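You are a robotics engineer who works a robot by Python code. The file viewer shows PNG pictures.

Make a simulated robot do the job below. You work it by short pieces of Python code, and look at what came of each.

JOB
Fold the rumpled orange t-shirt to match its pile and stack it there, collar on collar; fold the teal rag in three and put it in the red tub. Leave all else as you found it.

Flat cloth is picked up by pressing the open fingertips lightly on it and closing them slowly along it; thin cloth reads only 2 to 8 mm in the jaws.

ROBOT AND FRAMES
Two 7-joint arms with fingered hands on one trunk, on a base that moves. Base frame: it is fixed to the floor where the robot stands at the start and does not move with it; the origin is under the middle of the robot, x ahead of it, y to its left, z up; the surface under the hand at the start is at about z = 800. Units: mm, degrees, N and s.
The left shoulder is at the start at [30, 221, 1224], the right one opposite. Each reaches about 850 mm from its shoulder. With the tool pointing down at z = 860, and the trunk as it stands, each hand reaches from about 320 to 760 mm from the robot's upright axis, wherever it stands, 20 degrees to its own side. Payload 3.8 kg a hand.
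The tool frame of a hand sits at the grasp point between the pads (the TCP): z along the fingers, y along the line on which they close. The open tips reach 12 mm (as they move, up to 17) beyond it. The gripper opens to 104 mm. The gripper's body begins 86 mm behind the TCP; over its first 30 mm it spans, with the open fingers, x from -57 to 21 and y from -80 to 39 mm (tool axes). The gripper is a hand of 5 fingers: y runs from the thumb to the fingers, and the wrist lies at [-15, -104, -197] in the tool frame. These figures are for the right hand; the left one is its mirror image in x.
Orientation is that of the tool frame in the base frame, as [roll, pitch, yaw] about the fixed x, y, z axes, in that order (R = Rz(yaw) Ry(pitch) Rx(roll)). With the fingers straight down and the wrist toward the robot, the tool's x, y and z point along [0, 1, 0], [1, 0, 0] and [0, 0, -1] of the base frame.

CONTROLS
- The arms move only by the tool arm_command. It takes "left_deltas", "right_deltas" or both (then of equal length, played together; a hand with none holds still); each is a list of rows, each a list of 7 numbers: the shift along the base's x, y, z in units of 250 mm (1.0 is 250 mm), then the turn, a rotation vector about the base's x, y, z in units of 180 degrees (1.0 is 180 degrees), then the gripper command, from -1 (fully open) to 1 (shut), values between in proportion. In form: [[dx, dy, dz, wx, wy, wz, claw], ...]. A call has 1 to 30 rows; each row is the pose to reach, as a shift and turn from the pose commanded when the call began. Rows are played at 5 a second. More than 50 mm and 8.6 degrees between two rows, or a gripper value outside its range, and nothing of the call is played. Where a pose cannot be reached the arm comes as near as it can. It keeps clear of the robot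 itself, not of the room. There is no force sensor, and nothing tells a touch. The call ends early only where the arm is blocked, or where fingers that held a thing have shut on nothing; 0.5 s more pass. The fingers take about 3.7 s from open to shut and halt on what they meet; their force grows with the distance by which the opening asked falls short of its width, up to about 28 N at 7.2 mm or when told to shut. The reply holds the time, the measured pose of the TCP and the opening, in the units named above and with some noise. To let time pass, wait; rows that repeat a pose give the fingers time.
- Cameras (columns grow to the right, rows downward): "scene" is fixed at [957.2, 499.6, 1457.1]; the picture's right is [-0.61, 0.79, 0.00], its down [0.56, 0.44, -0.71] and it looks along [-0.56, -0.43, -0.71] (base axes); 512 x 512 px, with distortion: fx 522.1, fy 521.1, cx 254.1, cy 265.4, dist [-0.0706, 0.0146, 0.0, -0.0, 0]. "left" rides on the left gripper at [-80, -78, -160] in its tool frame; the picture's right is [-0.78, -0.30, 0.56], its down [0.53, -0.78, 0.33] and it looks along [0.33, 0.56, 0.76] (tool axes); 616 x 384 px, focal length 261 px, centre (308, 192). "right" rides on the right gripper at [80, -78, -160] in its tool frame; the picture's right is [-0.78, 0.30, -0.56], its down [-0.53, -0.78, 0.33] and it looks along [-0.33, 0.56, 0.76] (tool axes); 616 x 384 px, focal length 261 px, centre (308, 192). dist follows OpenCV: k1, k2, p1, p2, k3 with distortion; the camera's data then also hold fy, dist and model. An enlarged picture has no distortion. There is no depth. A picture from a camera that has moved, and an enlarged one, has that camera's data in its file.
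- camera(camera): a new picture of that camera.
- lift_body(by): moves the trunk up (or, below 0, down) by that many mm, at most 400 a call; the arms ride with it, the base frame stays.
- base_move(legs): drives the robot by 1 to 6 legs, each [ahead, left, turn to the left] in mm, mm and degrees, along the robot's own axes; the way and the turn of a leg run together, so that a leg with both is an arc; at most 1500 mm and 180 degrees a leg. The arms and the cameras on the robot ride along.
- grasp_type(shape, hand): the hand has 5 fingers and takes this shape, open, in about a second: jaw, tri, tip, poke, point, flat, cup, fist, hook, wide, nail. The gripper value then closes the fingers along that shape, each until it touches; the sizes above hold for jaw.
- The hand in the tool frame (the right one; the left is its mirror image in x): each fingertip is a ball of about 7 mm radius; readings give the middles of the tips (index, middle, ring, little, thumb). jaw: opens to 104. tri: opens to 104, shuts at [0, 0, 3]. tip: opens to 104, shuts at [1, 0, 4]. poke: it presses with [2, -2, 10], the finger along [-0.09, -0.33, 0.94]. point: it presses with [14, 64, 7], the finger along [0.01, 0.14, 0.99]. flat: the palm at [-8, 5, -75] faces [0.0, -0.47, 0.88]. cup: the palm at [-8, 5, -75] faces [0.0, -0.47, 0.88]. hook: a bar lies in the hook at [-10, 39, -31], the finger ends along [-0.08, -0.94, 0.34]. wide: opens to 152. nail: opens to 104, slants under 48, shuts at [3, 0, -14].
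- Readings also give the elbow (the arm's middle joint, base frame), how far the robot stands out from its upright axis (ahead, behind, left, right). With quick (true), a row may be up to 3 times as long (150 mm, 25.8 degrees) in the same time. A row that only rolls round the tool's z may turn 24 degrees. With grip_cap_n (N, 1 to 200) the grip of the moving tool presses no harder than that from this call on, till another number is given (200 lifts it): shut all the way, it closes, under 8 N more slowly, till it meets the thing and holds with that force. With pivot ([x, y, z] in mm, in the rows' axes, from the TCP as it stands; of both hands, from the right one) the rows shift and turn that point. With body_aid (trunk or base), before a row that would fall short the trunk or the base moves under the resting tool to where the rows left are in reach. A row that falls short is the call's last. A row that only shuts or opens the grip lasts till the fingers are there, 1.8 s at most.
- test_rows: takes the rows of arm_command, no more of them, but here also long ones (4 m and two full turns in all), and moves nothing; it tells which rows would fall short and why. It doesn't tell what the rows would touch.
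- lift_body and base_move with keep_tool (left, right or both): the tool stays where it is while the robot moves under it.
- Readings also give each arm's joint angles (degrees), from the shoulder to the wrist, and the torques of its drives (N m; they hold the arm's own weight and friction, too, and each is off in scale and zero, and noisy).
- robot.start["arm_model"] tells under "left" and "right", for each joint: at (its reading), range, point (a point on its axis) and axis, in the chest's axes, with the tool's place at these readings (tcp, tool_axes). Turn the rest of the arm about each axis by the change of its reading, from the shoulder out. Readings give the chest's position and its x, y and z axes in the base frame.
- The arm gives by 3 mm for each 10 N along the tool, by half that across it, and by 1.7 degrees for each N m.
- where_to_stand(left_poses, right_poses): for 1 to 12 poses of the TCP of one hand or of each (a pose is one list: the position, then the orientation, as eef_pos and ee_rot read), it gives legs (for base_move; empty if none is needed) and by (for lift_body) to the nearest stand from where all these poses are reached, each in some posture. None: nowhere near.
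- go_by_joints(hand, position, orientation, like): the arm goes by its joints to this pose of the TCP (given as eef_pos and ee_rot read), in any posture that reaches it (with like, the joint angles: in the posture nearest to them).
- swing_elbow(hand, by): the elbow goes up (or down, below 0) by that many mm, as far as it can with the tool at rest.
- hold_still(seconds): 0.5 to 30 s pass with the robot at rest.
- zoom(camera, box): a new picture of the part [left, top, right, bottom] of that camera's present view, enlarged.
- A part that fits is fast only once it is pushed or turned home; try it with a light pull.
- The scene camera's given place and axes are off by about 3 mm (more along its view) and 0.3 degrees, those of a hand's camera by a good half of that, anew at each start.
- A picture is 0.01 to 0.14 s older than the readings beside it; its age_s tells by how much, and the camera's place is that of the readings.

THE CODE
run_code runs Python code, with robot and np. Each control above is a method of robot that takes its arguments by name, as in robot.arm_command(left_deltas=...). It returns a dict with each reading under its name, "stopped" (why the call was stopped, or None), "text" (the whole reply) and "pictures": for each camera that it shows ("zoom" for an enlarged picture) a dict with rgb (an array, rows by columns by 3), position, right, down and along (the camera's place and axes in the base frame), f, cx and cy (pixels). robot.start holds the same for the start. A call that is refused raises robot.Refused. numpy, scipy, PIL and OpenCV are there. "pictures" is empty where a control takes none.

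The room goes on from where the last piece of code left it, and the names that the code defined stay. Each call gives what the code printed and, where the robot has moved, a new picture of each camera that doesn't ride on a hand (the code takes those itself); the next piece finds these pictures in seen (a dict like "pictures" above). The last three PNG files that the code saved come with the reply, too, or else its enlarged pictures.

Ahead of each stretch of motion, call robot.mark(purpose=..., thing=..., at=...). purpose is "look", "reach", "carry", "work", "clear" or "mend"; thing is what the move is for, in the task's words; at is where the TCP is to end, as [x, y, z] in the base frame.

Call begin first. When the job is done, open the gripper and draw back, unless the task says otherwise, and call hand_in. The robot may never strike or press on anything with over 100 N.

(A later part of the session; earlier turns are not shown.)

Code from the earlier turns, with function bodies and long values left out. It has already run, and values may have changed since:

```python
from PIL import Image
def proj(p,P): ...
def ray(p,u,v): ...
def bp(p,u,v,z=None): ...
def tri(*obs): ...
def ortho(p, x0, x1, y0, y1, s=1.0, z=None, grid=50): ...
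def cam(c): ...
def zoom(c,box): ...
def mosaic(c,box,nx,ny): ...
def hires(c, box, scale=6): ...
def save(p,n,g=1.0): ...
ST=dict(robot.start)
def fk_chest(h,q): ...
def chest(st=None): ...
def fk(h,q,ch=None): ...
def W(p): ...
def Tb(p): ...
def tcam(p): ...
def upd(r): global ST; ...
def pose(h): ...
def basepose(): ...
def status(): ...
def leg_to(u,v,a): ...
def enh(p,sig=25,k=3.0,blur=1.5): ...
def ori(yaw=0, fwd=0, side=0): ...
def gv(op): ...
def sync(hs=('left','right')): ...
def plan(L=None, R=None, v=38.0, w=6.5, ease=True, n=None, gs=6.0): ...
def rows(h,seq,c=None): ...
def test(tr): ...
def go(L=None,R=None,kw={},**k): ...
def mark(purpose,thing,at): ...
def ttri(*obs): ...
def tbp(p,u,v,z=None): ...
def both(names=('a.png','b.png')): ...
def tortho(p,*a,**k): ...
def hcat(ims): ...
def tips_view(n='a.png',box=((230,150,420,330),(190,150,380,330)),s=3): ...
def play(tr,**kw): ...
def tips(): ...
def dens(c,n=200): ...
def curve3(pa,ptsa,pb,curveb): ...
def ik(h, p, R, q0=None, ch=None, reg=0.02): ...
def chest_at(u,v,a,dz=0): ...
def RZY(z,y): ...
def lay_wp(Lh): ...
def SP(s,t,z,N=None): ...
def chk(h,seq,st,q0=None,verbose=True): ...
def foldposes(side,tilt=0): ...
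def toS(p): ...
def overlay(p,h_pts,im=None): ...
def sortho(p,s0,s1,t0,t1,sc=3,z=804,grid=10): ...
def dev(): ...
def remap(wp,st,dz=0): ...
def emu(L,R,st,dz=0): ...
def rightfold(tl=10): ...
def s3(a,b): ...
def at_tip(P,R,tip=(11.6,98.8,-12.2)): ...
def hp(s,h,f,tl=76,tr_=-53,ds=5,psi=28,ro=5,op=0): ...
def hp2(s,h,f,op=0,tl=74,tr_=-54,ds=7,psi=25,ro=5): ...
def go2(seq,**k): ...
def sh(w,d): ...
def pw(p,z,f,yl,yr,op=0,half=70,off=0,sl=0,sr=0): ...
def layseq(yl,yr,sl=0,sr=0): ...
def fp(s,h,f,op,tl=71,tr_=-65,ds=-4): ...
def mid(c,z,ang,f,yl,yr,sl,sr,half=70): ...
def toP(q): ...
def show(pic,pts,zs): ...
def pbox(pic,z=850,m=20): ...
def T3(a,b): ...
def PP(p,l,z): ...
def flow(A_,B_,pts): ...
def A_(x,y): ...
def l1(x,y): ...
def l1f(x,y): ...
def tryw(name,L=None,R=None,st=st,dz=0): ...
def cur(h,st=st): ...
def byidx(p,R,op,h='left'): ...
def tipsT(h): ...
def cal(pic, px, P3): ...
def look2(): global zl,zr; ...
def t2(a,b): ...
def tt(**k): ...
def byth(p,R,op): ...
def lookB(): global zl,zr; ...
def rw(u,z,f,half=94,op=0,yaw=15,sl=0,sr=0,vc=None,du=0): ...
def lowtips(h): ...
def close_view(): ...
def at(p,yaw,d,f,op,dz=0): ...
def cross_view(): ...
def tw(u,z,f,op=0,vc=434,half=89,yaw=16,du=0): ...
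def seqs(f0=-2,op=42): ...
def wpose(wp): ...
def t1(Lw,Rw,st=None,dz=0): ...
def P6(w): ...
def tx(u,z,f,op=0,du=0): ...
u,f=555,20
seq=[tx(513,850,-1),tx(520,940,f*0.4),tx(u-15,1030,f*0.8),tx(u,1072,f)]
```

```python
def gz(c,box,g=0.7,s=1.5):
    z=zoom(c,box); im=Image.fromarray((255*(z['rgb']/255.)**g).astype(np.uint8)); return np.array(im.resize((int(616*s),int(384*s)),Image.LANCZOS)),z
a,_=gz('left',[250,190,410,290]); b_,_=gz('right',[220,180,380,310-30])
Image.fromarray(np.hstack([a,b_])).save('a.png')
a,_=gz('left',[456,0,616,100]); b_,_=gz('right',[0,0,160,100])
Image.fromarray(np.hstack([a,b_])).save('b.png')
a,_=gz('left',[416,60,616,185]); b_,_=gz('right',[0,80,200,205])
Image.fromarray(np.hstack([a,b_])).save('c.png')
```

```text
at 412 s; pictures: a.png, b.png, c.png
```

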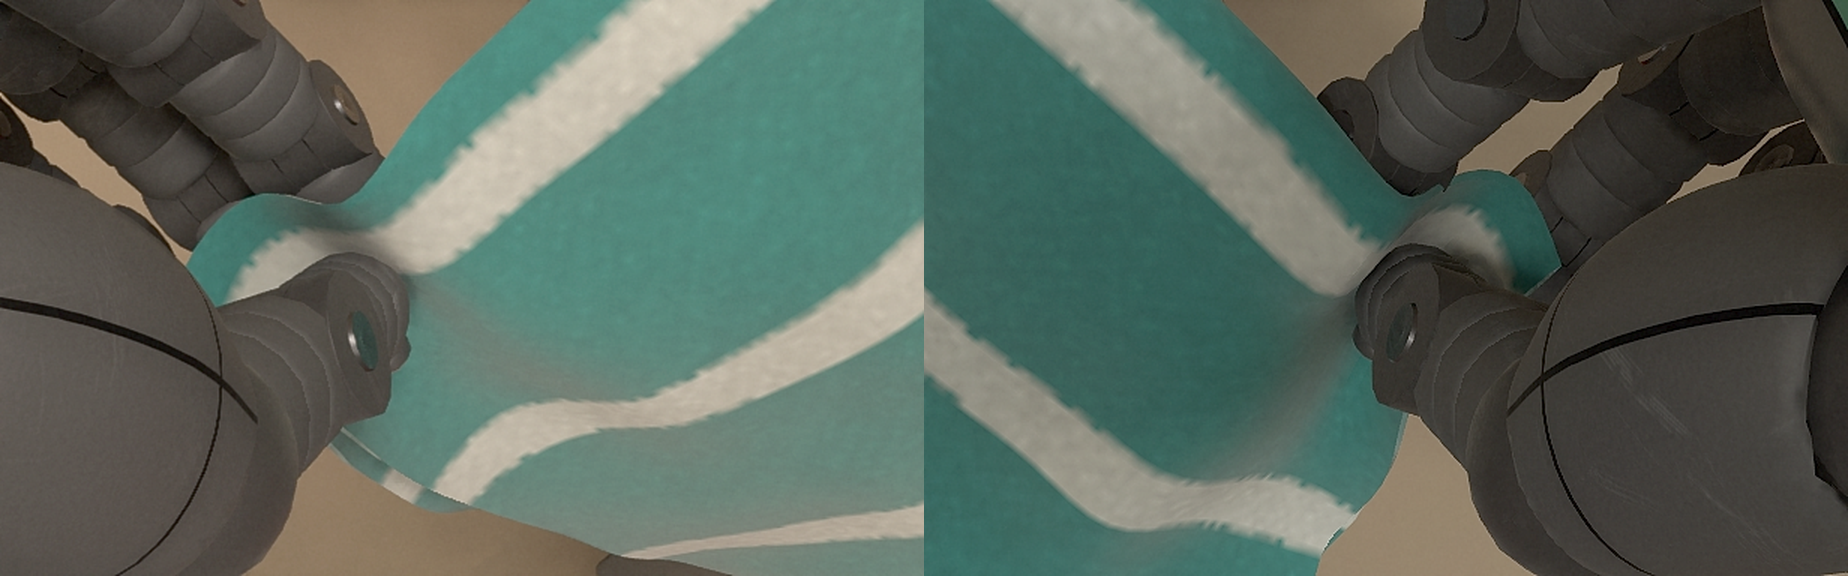

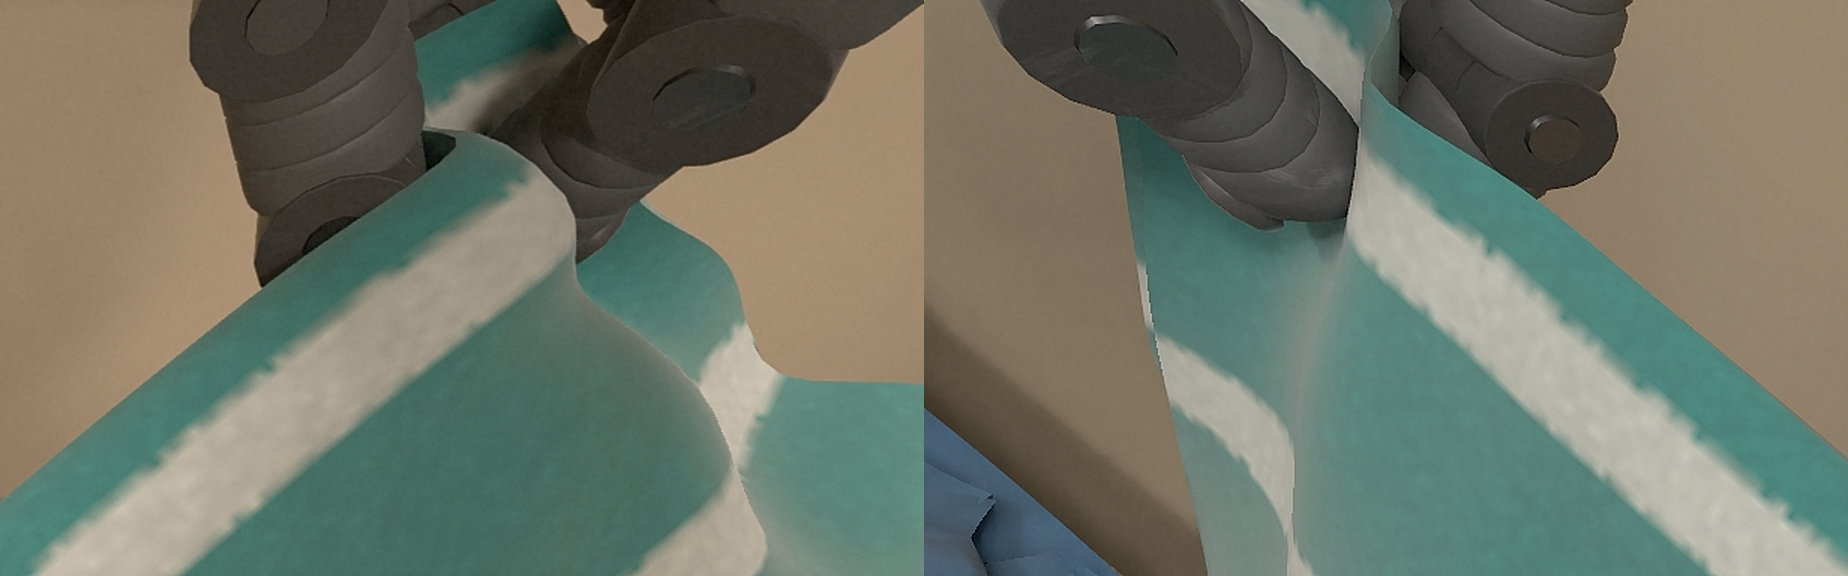

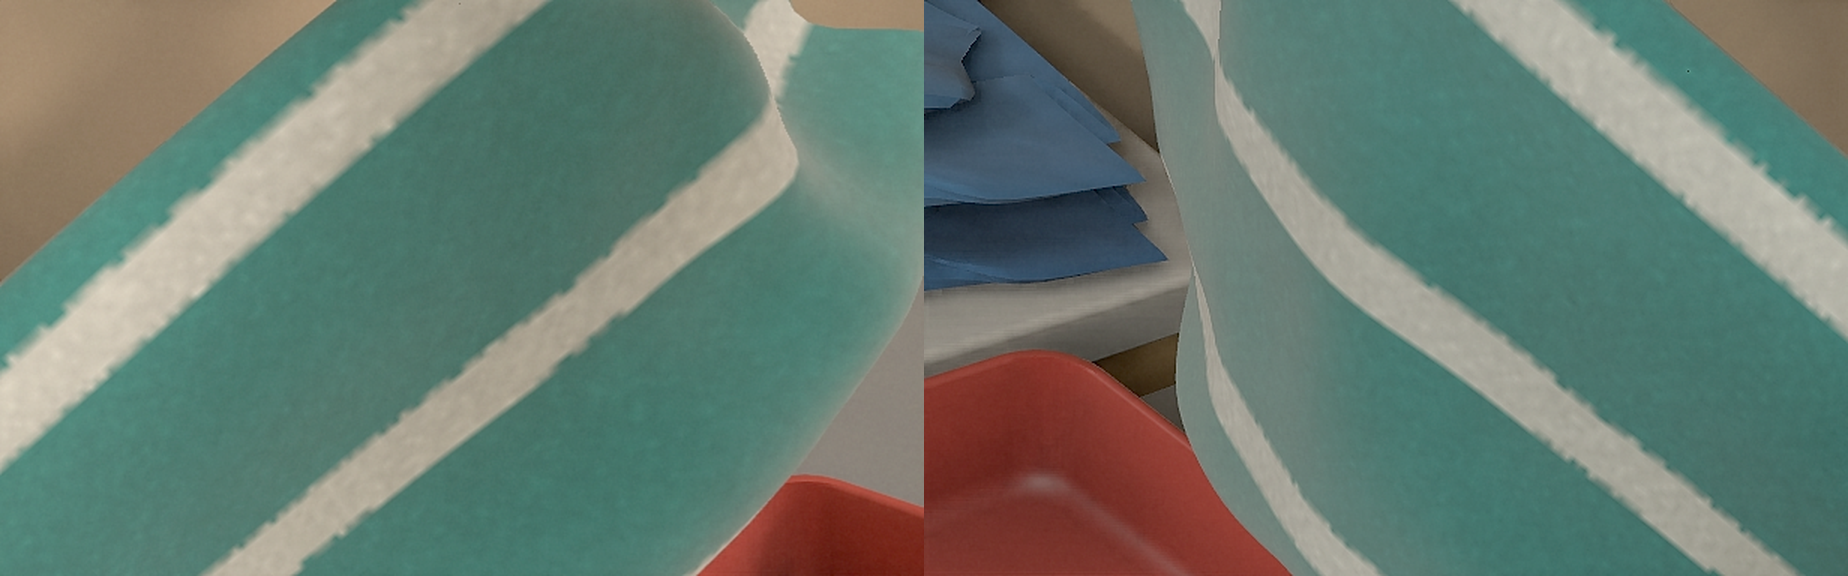

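```python
mark('mend','folded teal rag',[514,534,823])
seq=[tx(480,1000,16),tx(434,935,11),tx(436,900,7),tx(470,858,1),tx(500,832,-3),tx(514,823,-4)]
print(go2(seq,v=22))
status()
for h in('left','right'): lowtips(h)
zl,zr=both()
```

```text
True
left [513.3 534.4 821.2] [-175.8    0.3   76.9] open 3.6 q [123.0, 20.5, -90.3, 53.8, 84.7, -65.8, 19.5] elbow [135. 711. 983.]
right [514.  328.7 822.1] [-1.756e+02  1.000e-01  1.031e+02] open 1.4 q [112.9, 21.0, -70.2, 59.2, 64.5, -76.3, 25.6] elbow [166. 117. 943.]
base [-257.7  393.     2.7] chest [-168.  401.  956.] [0.8981, 0.1575, -0.4106] t 415.6 stopped None
left dev [-0.7 -0.1 -1.8] open 3.6 [[524.4, 529.0, 816.1], [525.3, 543.8, 817.0], [524.3, 560.3, 820.5], [514.4, 536.5, 820.9]]
right dev [-0.   0.2 -0.9] open 1.4 [[517.6, 345.7, 817.9], [525.1, 319.0, 817.2], [523.1, 302.1, 821.3], [518.3, 330.9, 822.8]]
at 416 s; pictures: scene, a.png, b.png
```

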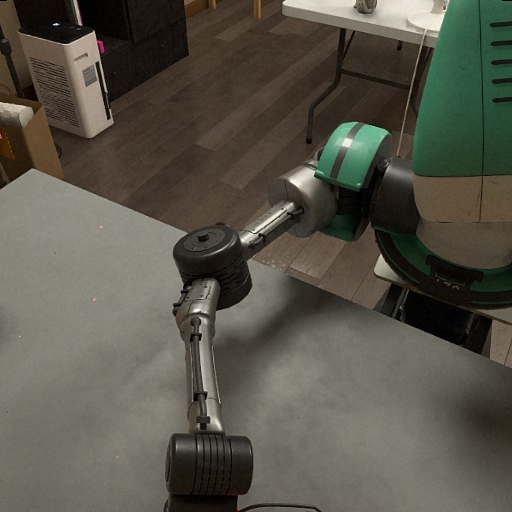

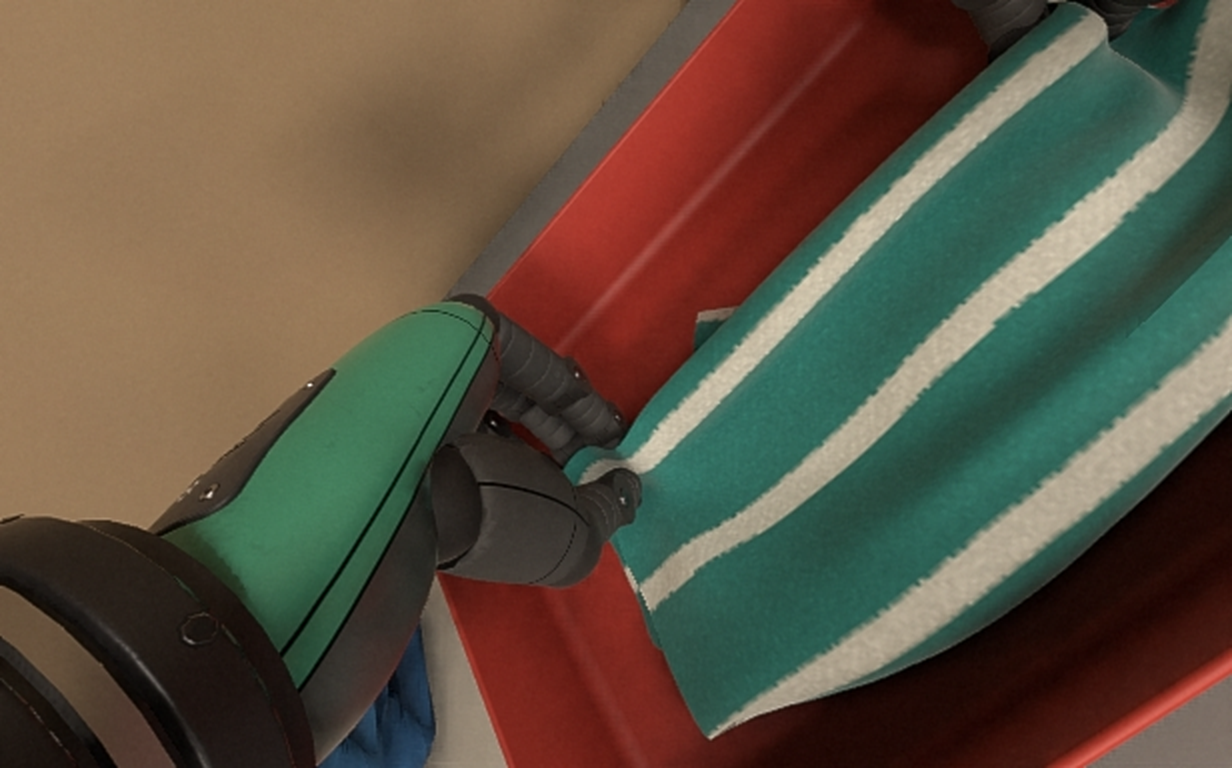

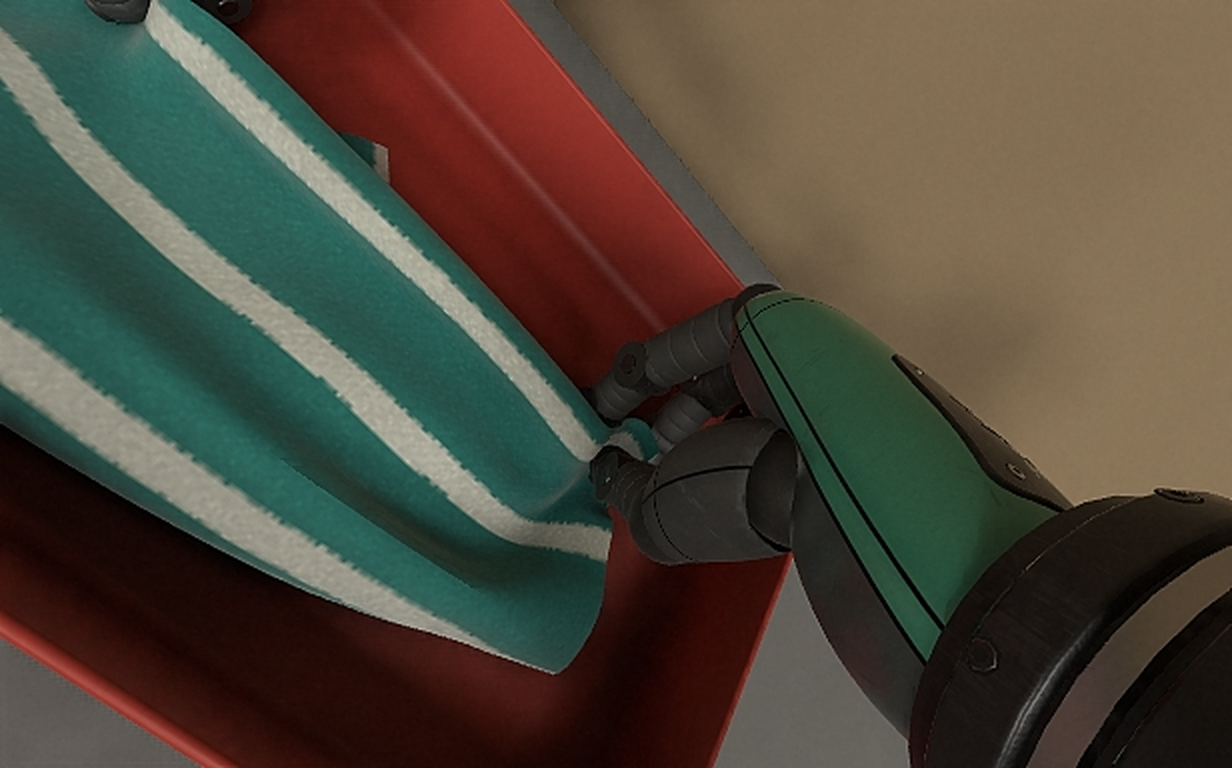

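```python
print(t2((697,312),(388,147)))
P0=[514,328.5,823]
R=[at(P0,13,4,-4,14,0),at(P0,10,10,-3,40,4)]
print(tt(R=R))
go(R=R,gs=6,ease=False)
lowtips('right'); lowtips('left')
zl,zr=both()
a,_=gz('left',[456,0,616,100]); b_,_=gz('right',[220,170,380,270])
Image.fromarray(np.hstack([a,b_])).save('c.png')
```

```text
(array([556.4, 472.9, 804.9]), array([2.4, 2.4]))
ok
right dev [ 1.   0.2 -1.7] open 38.9 [[550.7, 341.0, 820.3], [553.6, 324.1, 820.2], [557.2, 308.2, 824.3], [496.8, 325.1, 824.0]]
left dev [-0.3 -0.  -1.5] open 3.6 [[524.8, 529.1, 816.4], [525.7, 543.9, 817.4], [524.7, 560.4, 820.9], [514.8, 536.6, 821.2]]
at 418 s; pictures: scene, a.png, b.png, c.png
```

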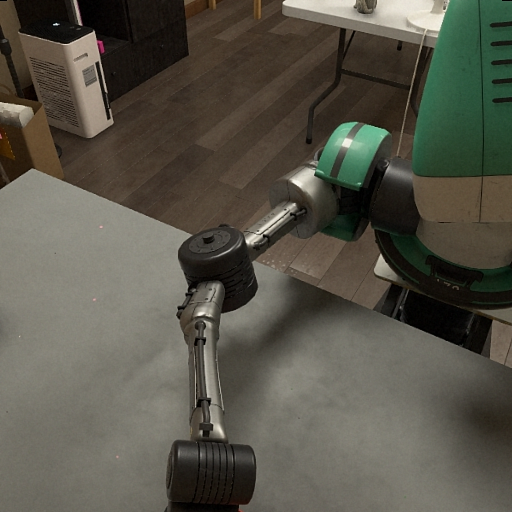

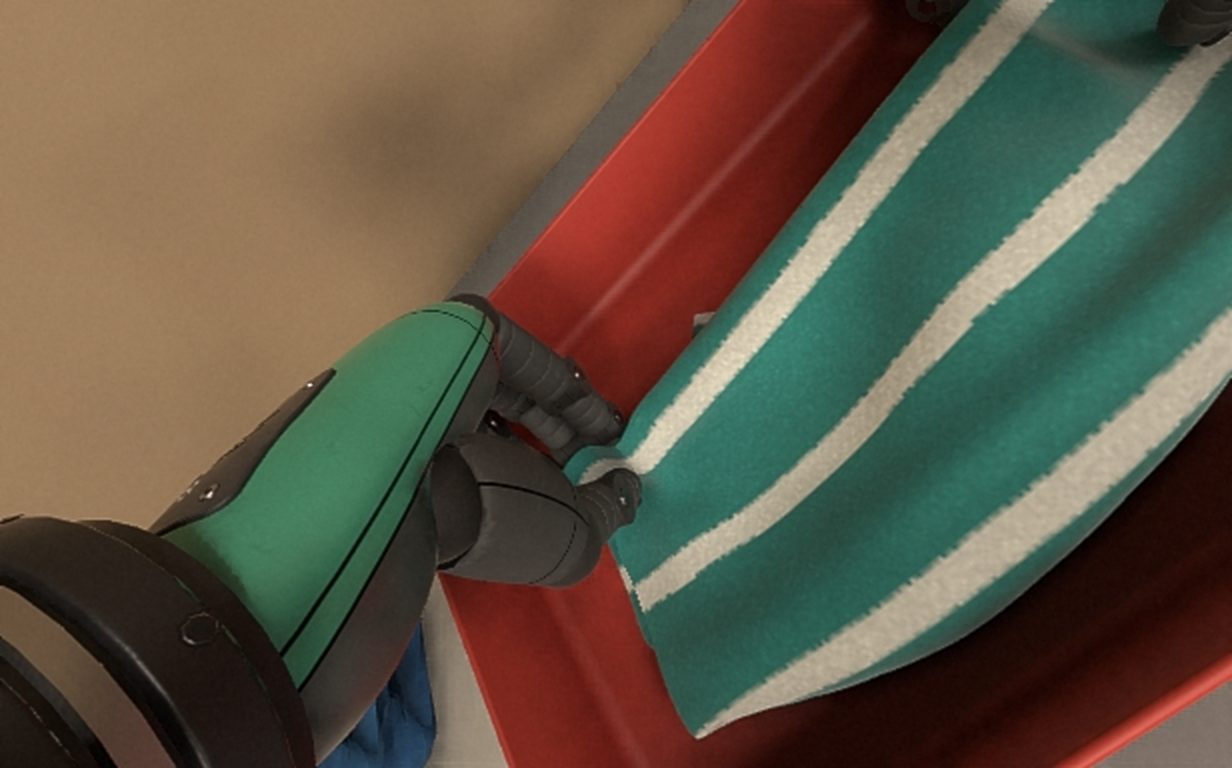

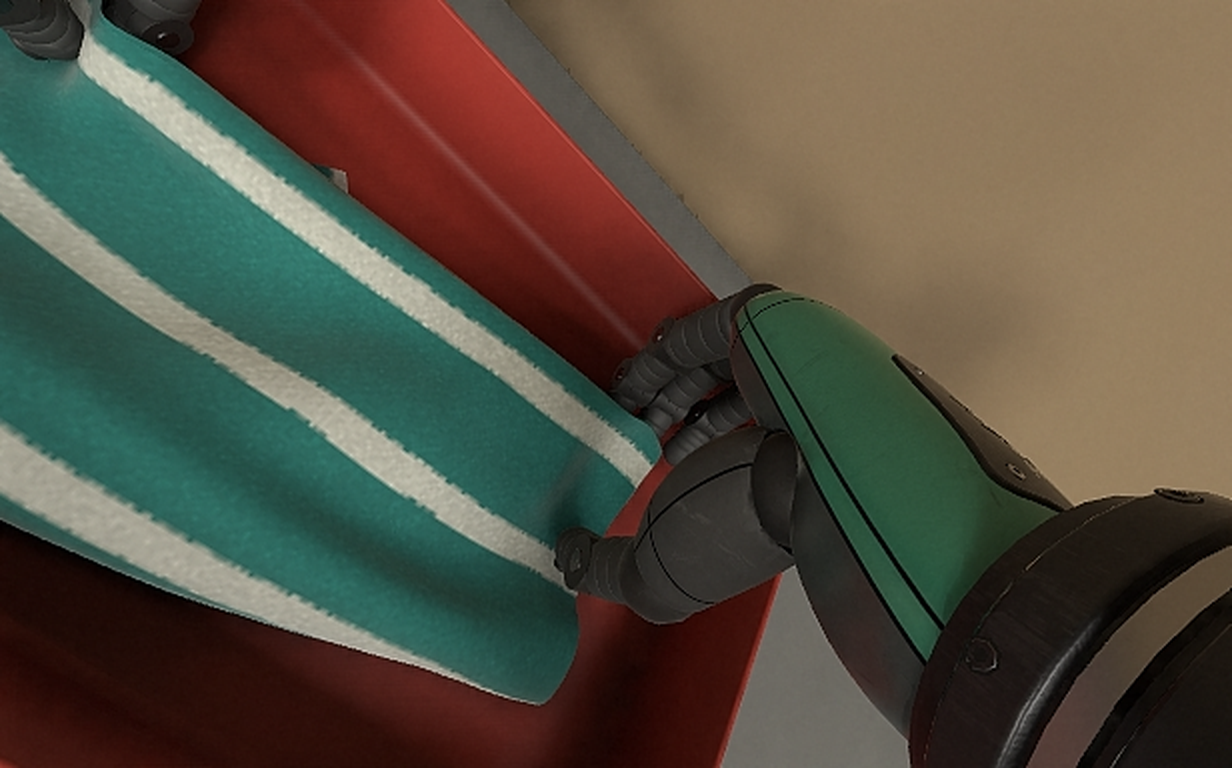

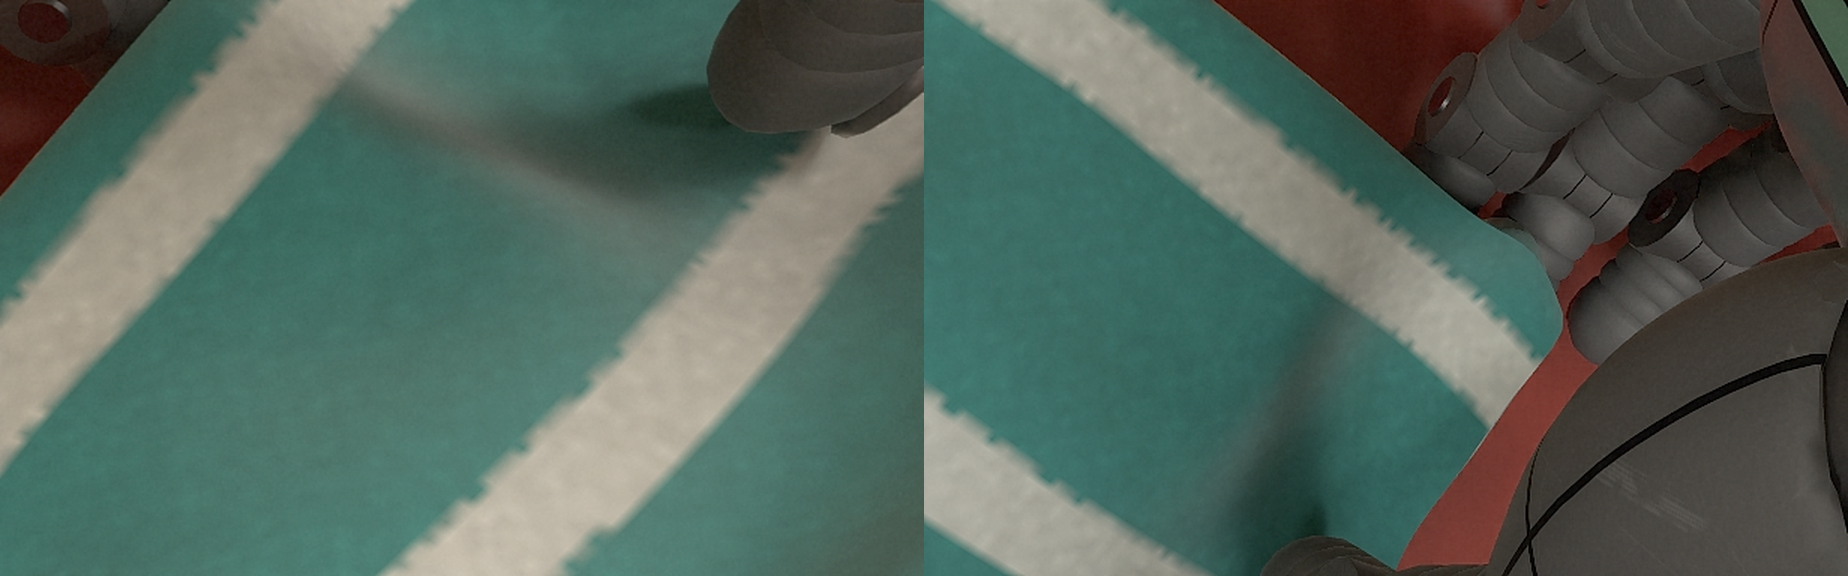

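```python
A=tortho(zr,420,600,270,450,4.5,z=816,grid=10); A.save('a.png')
B=tortho(zl,420,600,270,450,4.5,z=816,grid=10); B.save('b.png')
print(tcam(zr)['position'],tcam(zl)['position'])
for z in (808,815,822,830): print(z,tbp(zr,660/2,452/2,z),tbp(zr,607/2,530/2,z),tbp(zr,578/2,600/2,z),tbp(zr,585/2,455/2,z),tbp(zr,545/2,705/2,z))
```

```text
[443.10780837 398.66632685 989.8       ] [431.10451244 471.1444676  986.3       ]
808 [561.6 308.7 808. ] [517.6 312.8 808. ] [489.8 309.2 808. ] [535.9 337.5 808. ] [456.4 301.3 808. ]
815 [557.  312.2 815. ] [514.8 316.1 815. ] [488.  312.7 815. ] [532.3 339.8 815. ] [455.9 305.  815. ]
822 [552.4 315.7 822. ] [511.9 319.4 822. ] [486.2 316.1 822. ] [528.7 342.2 822. ] [455.4 308.8 822. ]
830 [547.2 319.6 830. ] [508.6 323.2 830. ] [484.1 320.  830. ] [524.7 344.9 830. ] [454.8 313.1 830. ]
at 418 s; pictures: a.png, b.png
```

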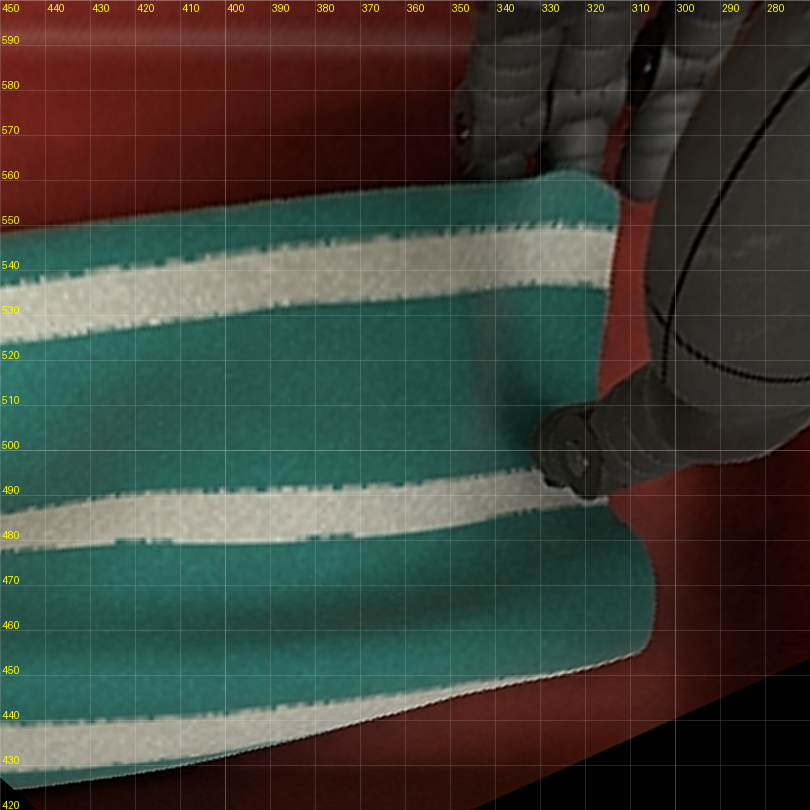

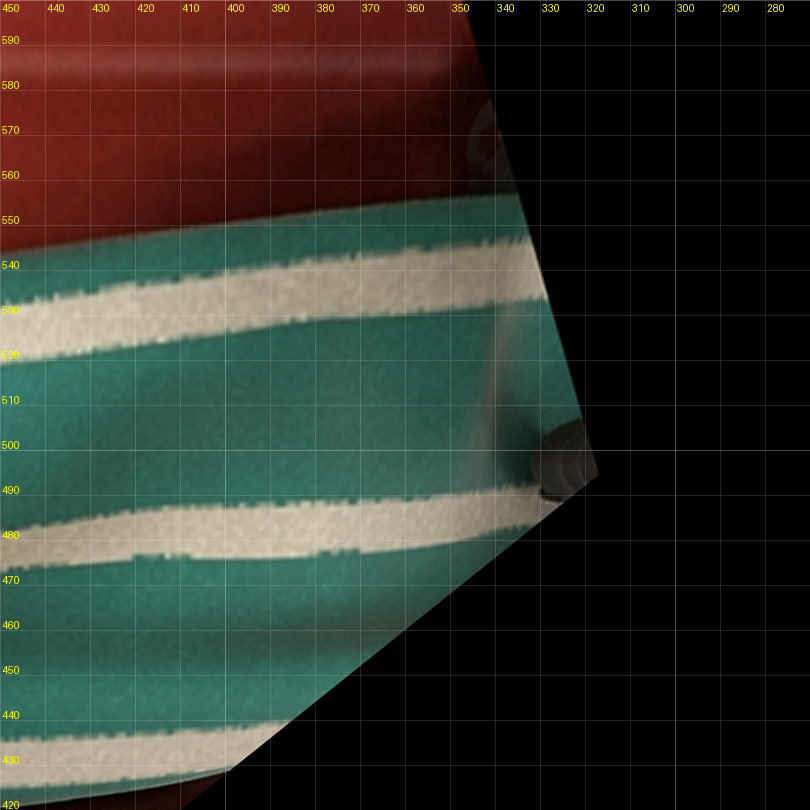

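```python
R=[([525,326.5,828],ori(2,-3),38),([527,327,829.5],ori(2,-3),24),([529,327.5,833],ori(2,-3),0)]
tr=plan(R=R,v=3,gs=4,w=4,ease=False); tr['right']+=[tr['right'][-1]]*2
print(test(tr)); play(tr)
lowtips('right'); lowtips('left'); print(ST['right_fingertips'])
zl,zr=both()
a,_=gz('left',[456,0,616,100]); b_,_=gz('right',[220,170,380,270])
Image.fromarray(np.hstack([a,b_])).save('c.png')
```

```text
every row is in reach
right dev [ 1.   0.  -1.8] open 1.4 [[538.4, 336.3, 827.2], [537.6, 315.6, 828.2], [533.2, 300.2, 830.4], [533.1, 327.8, 831.5]]
left dev [-0.2 -0.  -1.6] open 3.6 [[524.9, 529.1, 816.3], [525.8, 543.9, 817.3], [524.8, 560.4, 820.8], [514.9, 536.6, 821.1]]
[[8.5, 9.0, 3.5], [-12.2, 7.3, 2.6], [-27.4, 2.3, 0.7], [-43.6, 4.4, -12.2], [0.2, 3.1, -0.5]]
at 422 s; pictures: scene, a.png, b.png, c.png
```

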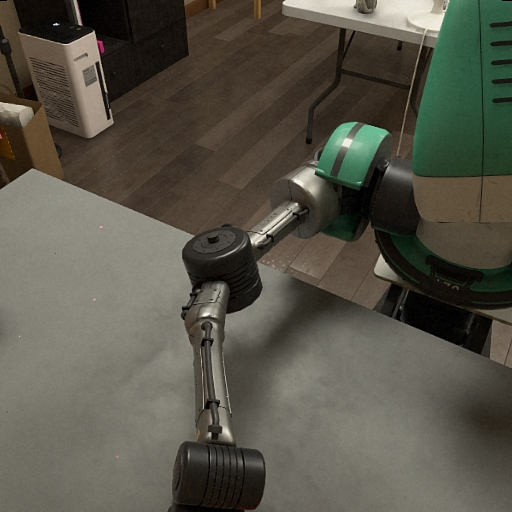

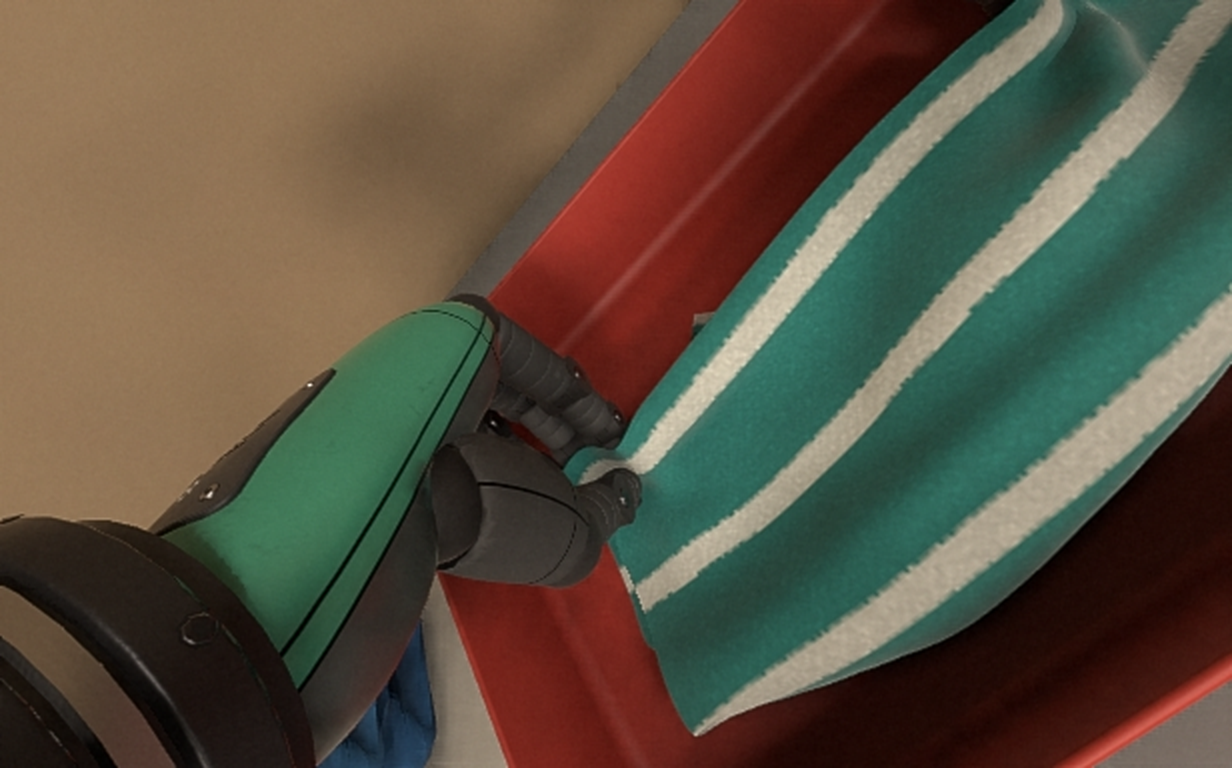

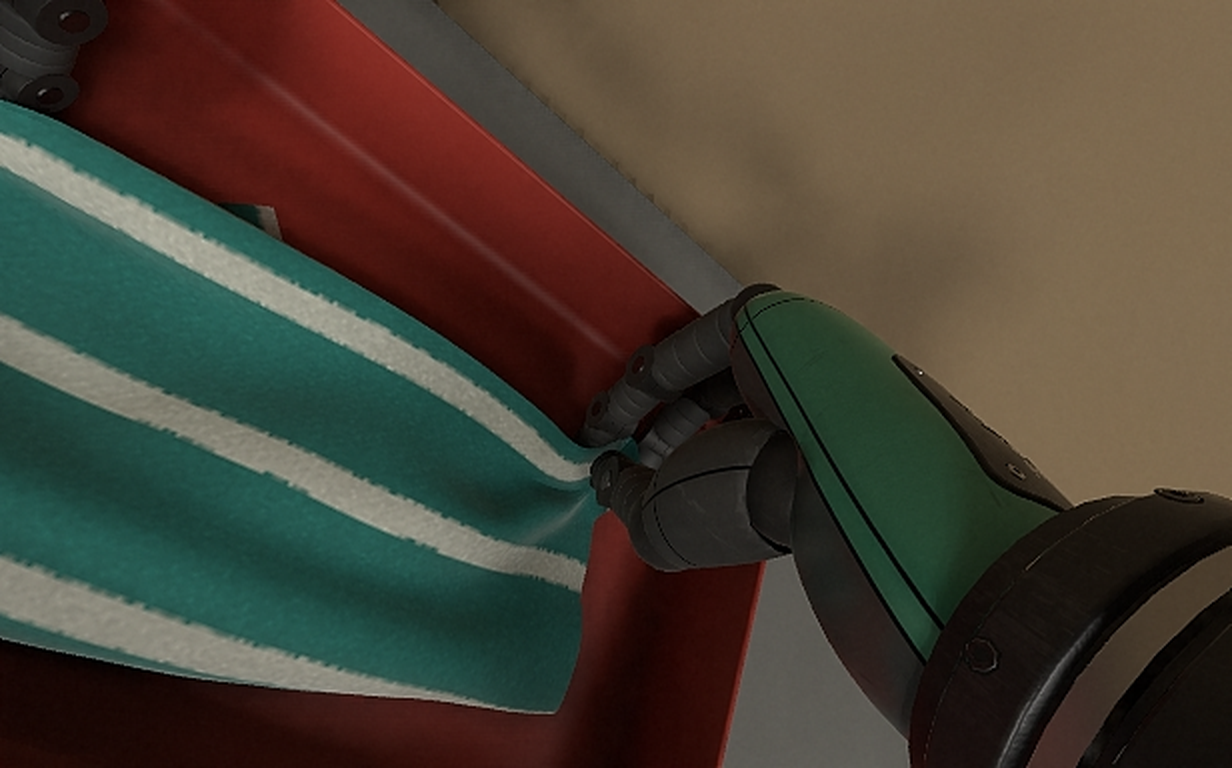

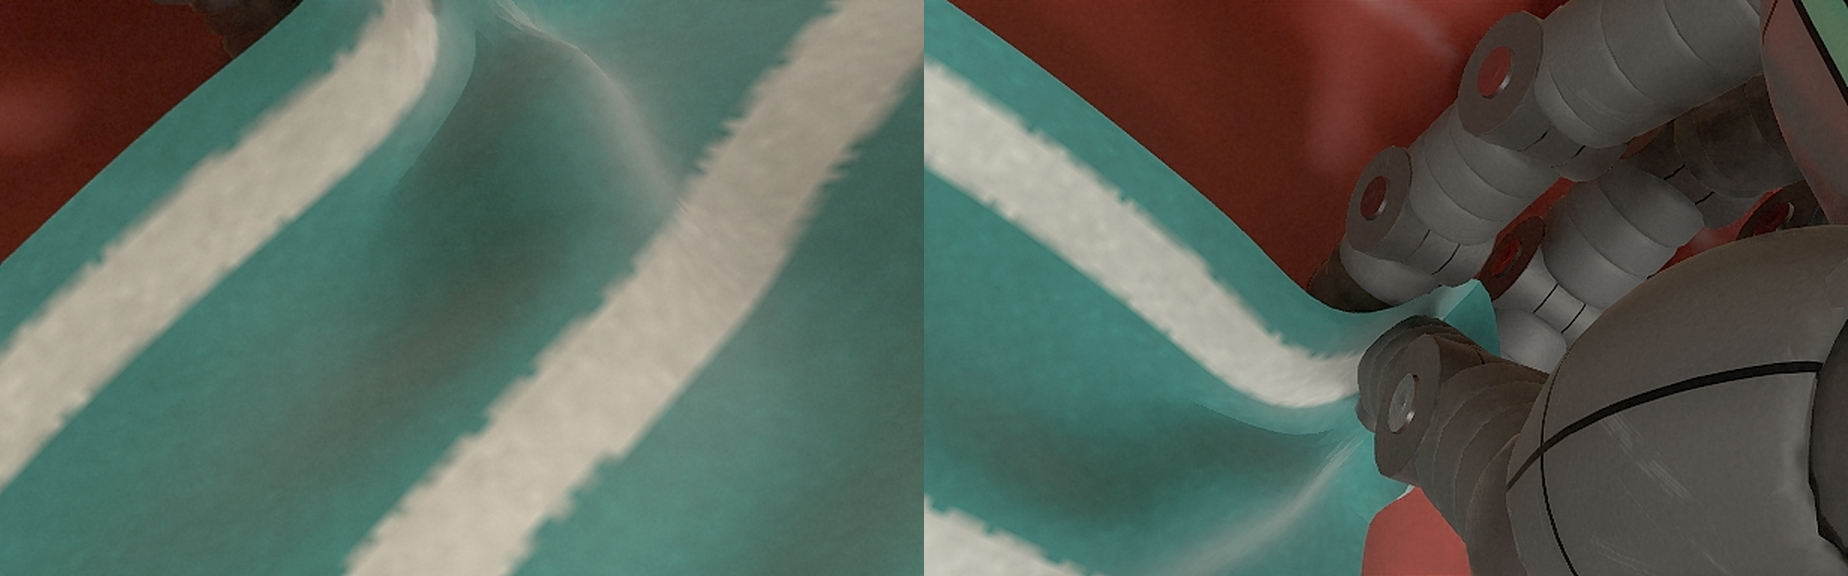

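```python
def ty(u,z,f,op=0,dzr=9,dur=1,vl=535.5,vr=329,yR=6): return ([u,vl,z],ori(-13,f),op),([u+dur,vr,z+dzr],ori(yR,f),op)
mark('mend','folded teal rag',[548,535,1072])
seq=[ty(517,850,-1,dur=9,dzr=10,yR=3,vl=535,vr=328),ty(520,925,6)]
print(go2(seq,v=18))
status()
zl,zr=both()
```

```text
True
left [520.4 535.9 922.8] [173.9   0.3  77.1] open 3.6 q [130.6, 23.8, -88.1, 58.2, 83.6, -64.4, 21.7] elbow [ 121.  727. 1019.]
right [521.1 329.4 932.6] [174.2   0.   96. ] open 0.0 q [121.5, 21.2, -68.5, 62.0, 59.5, -79.2, 34.5] elbow [162. 116. 986.]
base [-257.7  393.     2.7] chest [-167.  401.  956.] [0.8979, 0.1574, -0.4112] t 424.4 stopped None
at 425 s; pictures: scene, a.png, b.png
```

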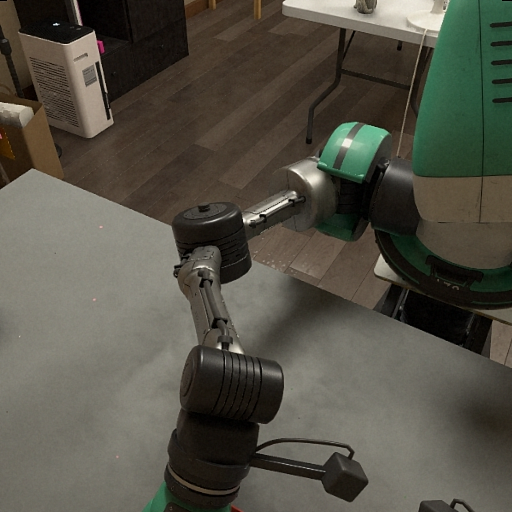

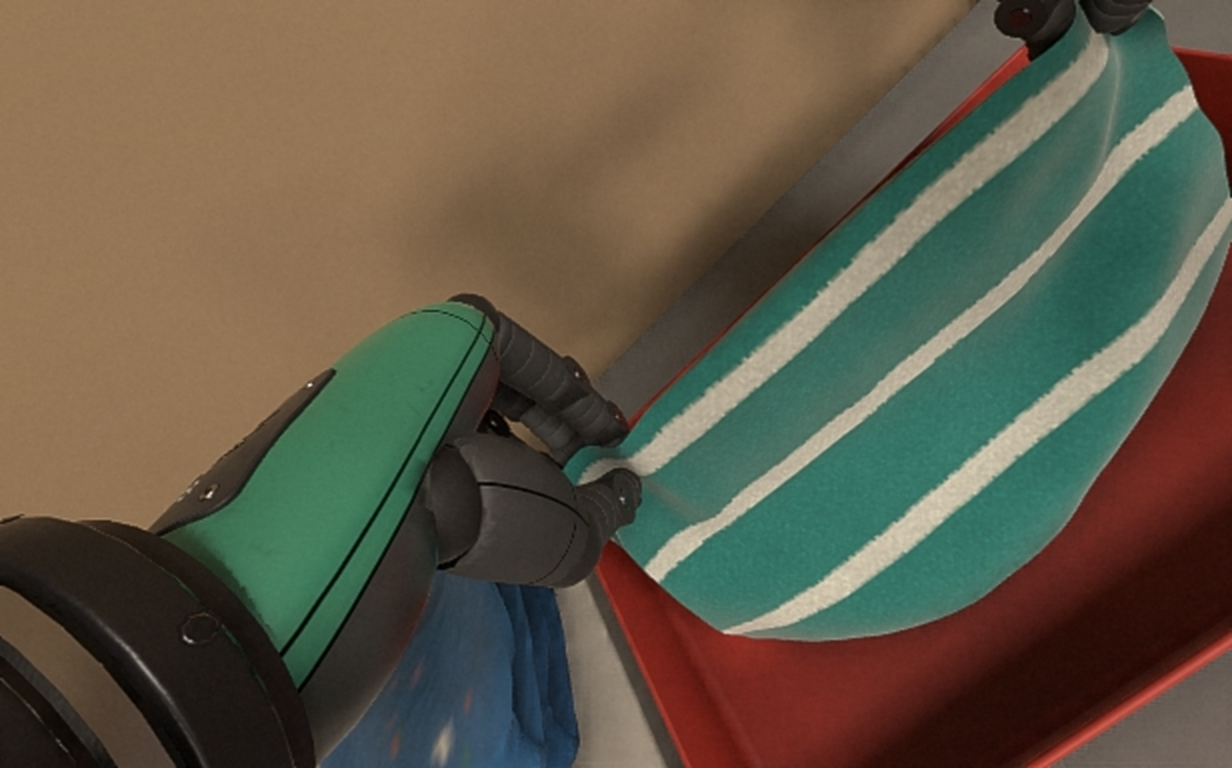

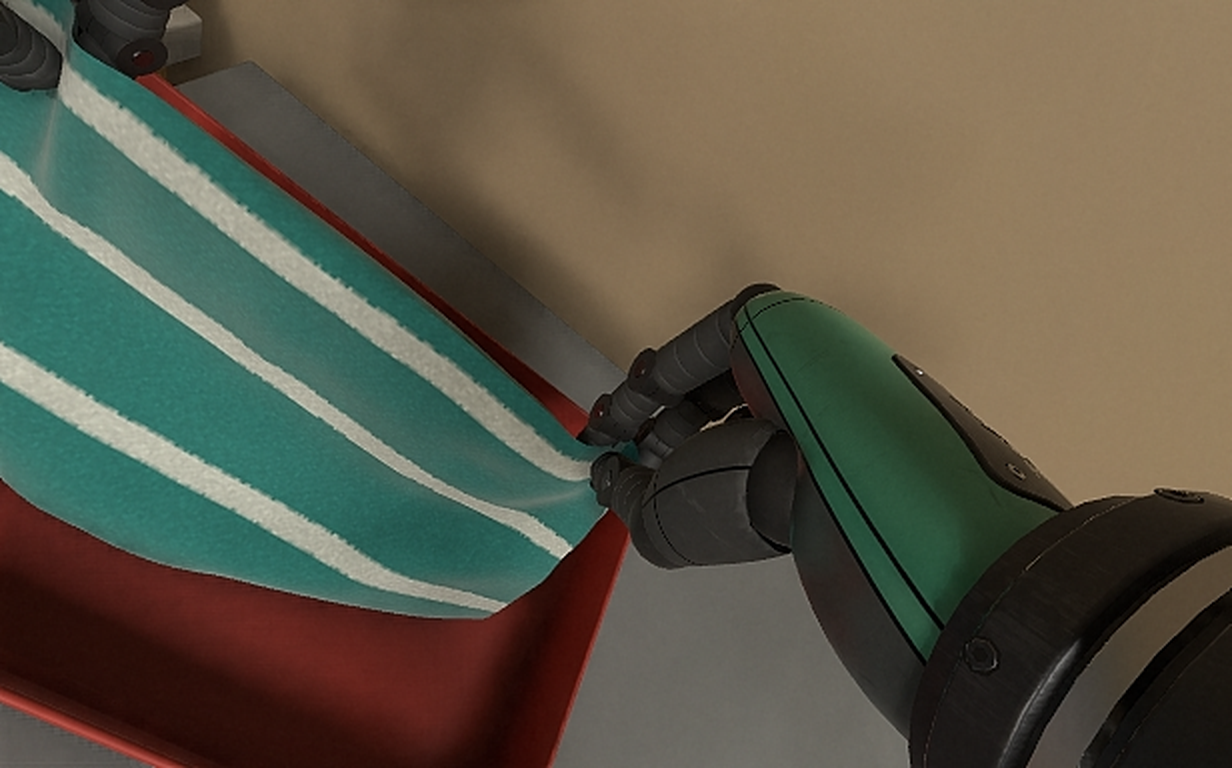

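```python
seq=[ty(535,1020,15),ty(550,1076,21)]
print(go2(seq,v=20))
status()
zl,zr=both()
```

```text
True
left [ 550.8  535.8 1074.1] [158.9   0.   76.8] open 3.6 q [139.5, 15.5, -82.1, 40.6, 83.6, -60.7, 12.5] elbow [ 116.  686. 1066.]
right [ 552.1  329.4 1083.7] [159.2   0.2  96.1] open 0.0 q [134.3, 12.9, -65.5, 44.8, 56.5, -72.4, 26.4] elbow [ 150.  157. 1050.]
base [-257.7  393.     2.7] chest [-167.  401.  955.] [0.8975, 0.1573, -0.4119] t 427.5 stopped None
at 429 s; pictures: scene, a.png, b.png
```

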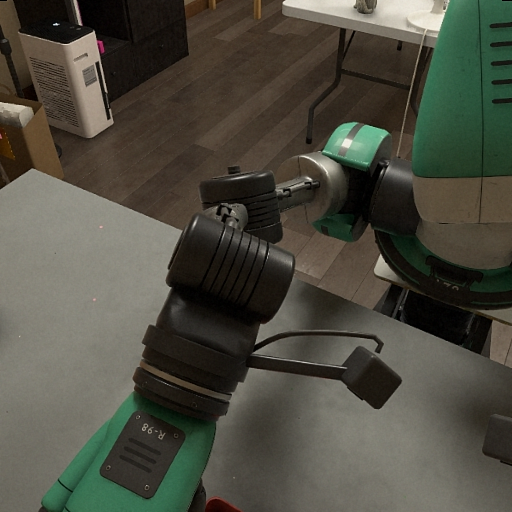

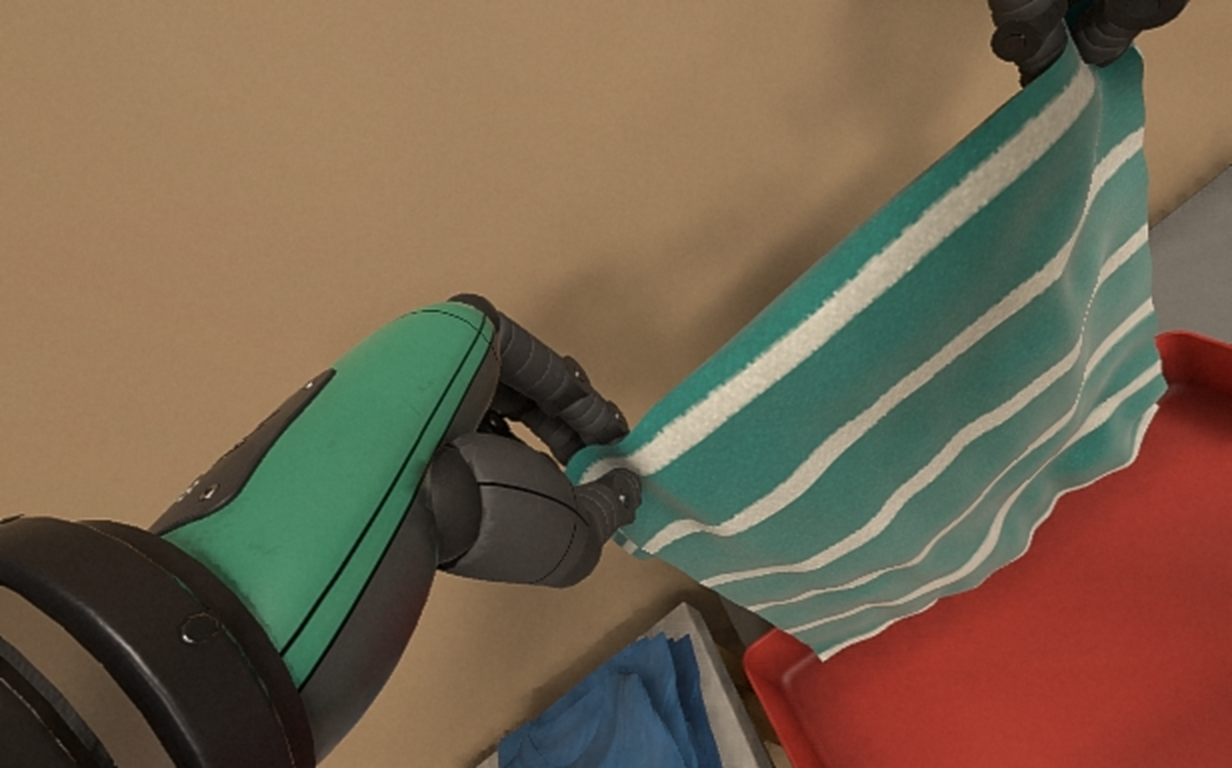

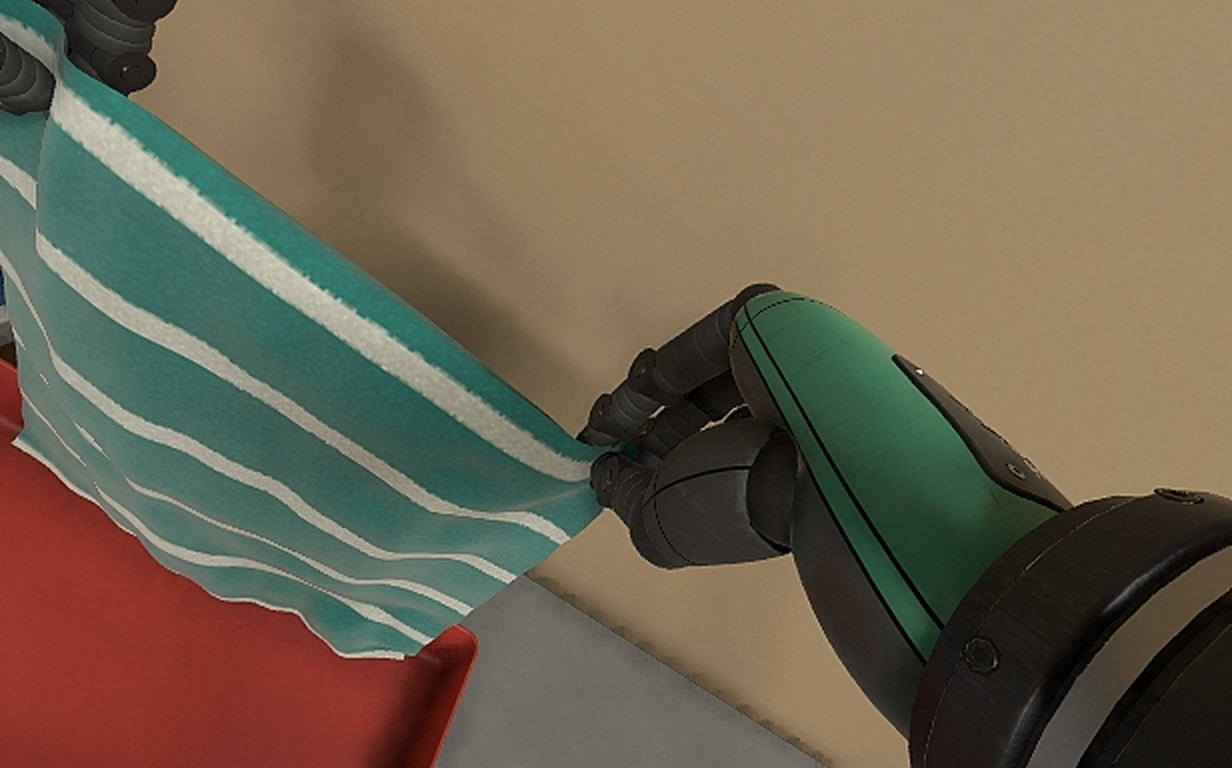

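```python
print('left corner',t2((823,660),(14,443)))
print('right corner',t2((1158,406),(403,657)))
print('kink',t2((1133,463),(343,657)))
print('s7 right',t2((1160,365),(428,643)),'s6',t2((1151,303),(470,612)),'s5',t2((1147,230),(513,579)),'s4',t2((1143,135),(567,538)))
A=tortho(zl,400,640,270,620,2.6,z=830,grid=20); B=tortho(zr,400,640,270,620,2.6,z=830,grid=20)
A.save('a.png');B.save('b.png')
```

```text
left corner (array([573.7, 553.6, 839.4]), array([1.8, 1.8]))
right corner (array([571.5, 312.6, 846.8]), array([0.5, 0.5]))
kink (array([560.2, 343.7, 835.9]), array([0.7, 0.7]))
s7 right (array([566.8, 312.6, 887.8]), array([0.7, 0.7])) s6 (array([569.4, 310.4, 932.6]), array([0.1, 0.1])) s5 (array([565.2, 312.7, 983.2]), array([0.9, 0.9])) s4 (array([ 560.4,  315. , 1033.9]), array([1.8, 1.8]))
at 429 s; pictures: a.png, b.png
```

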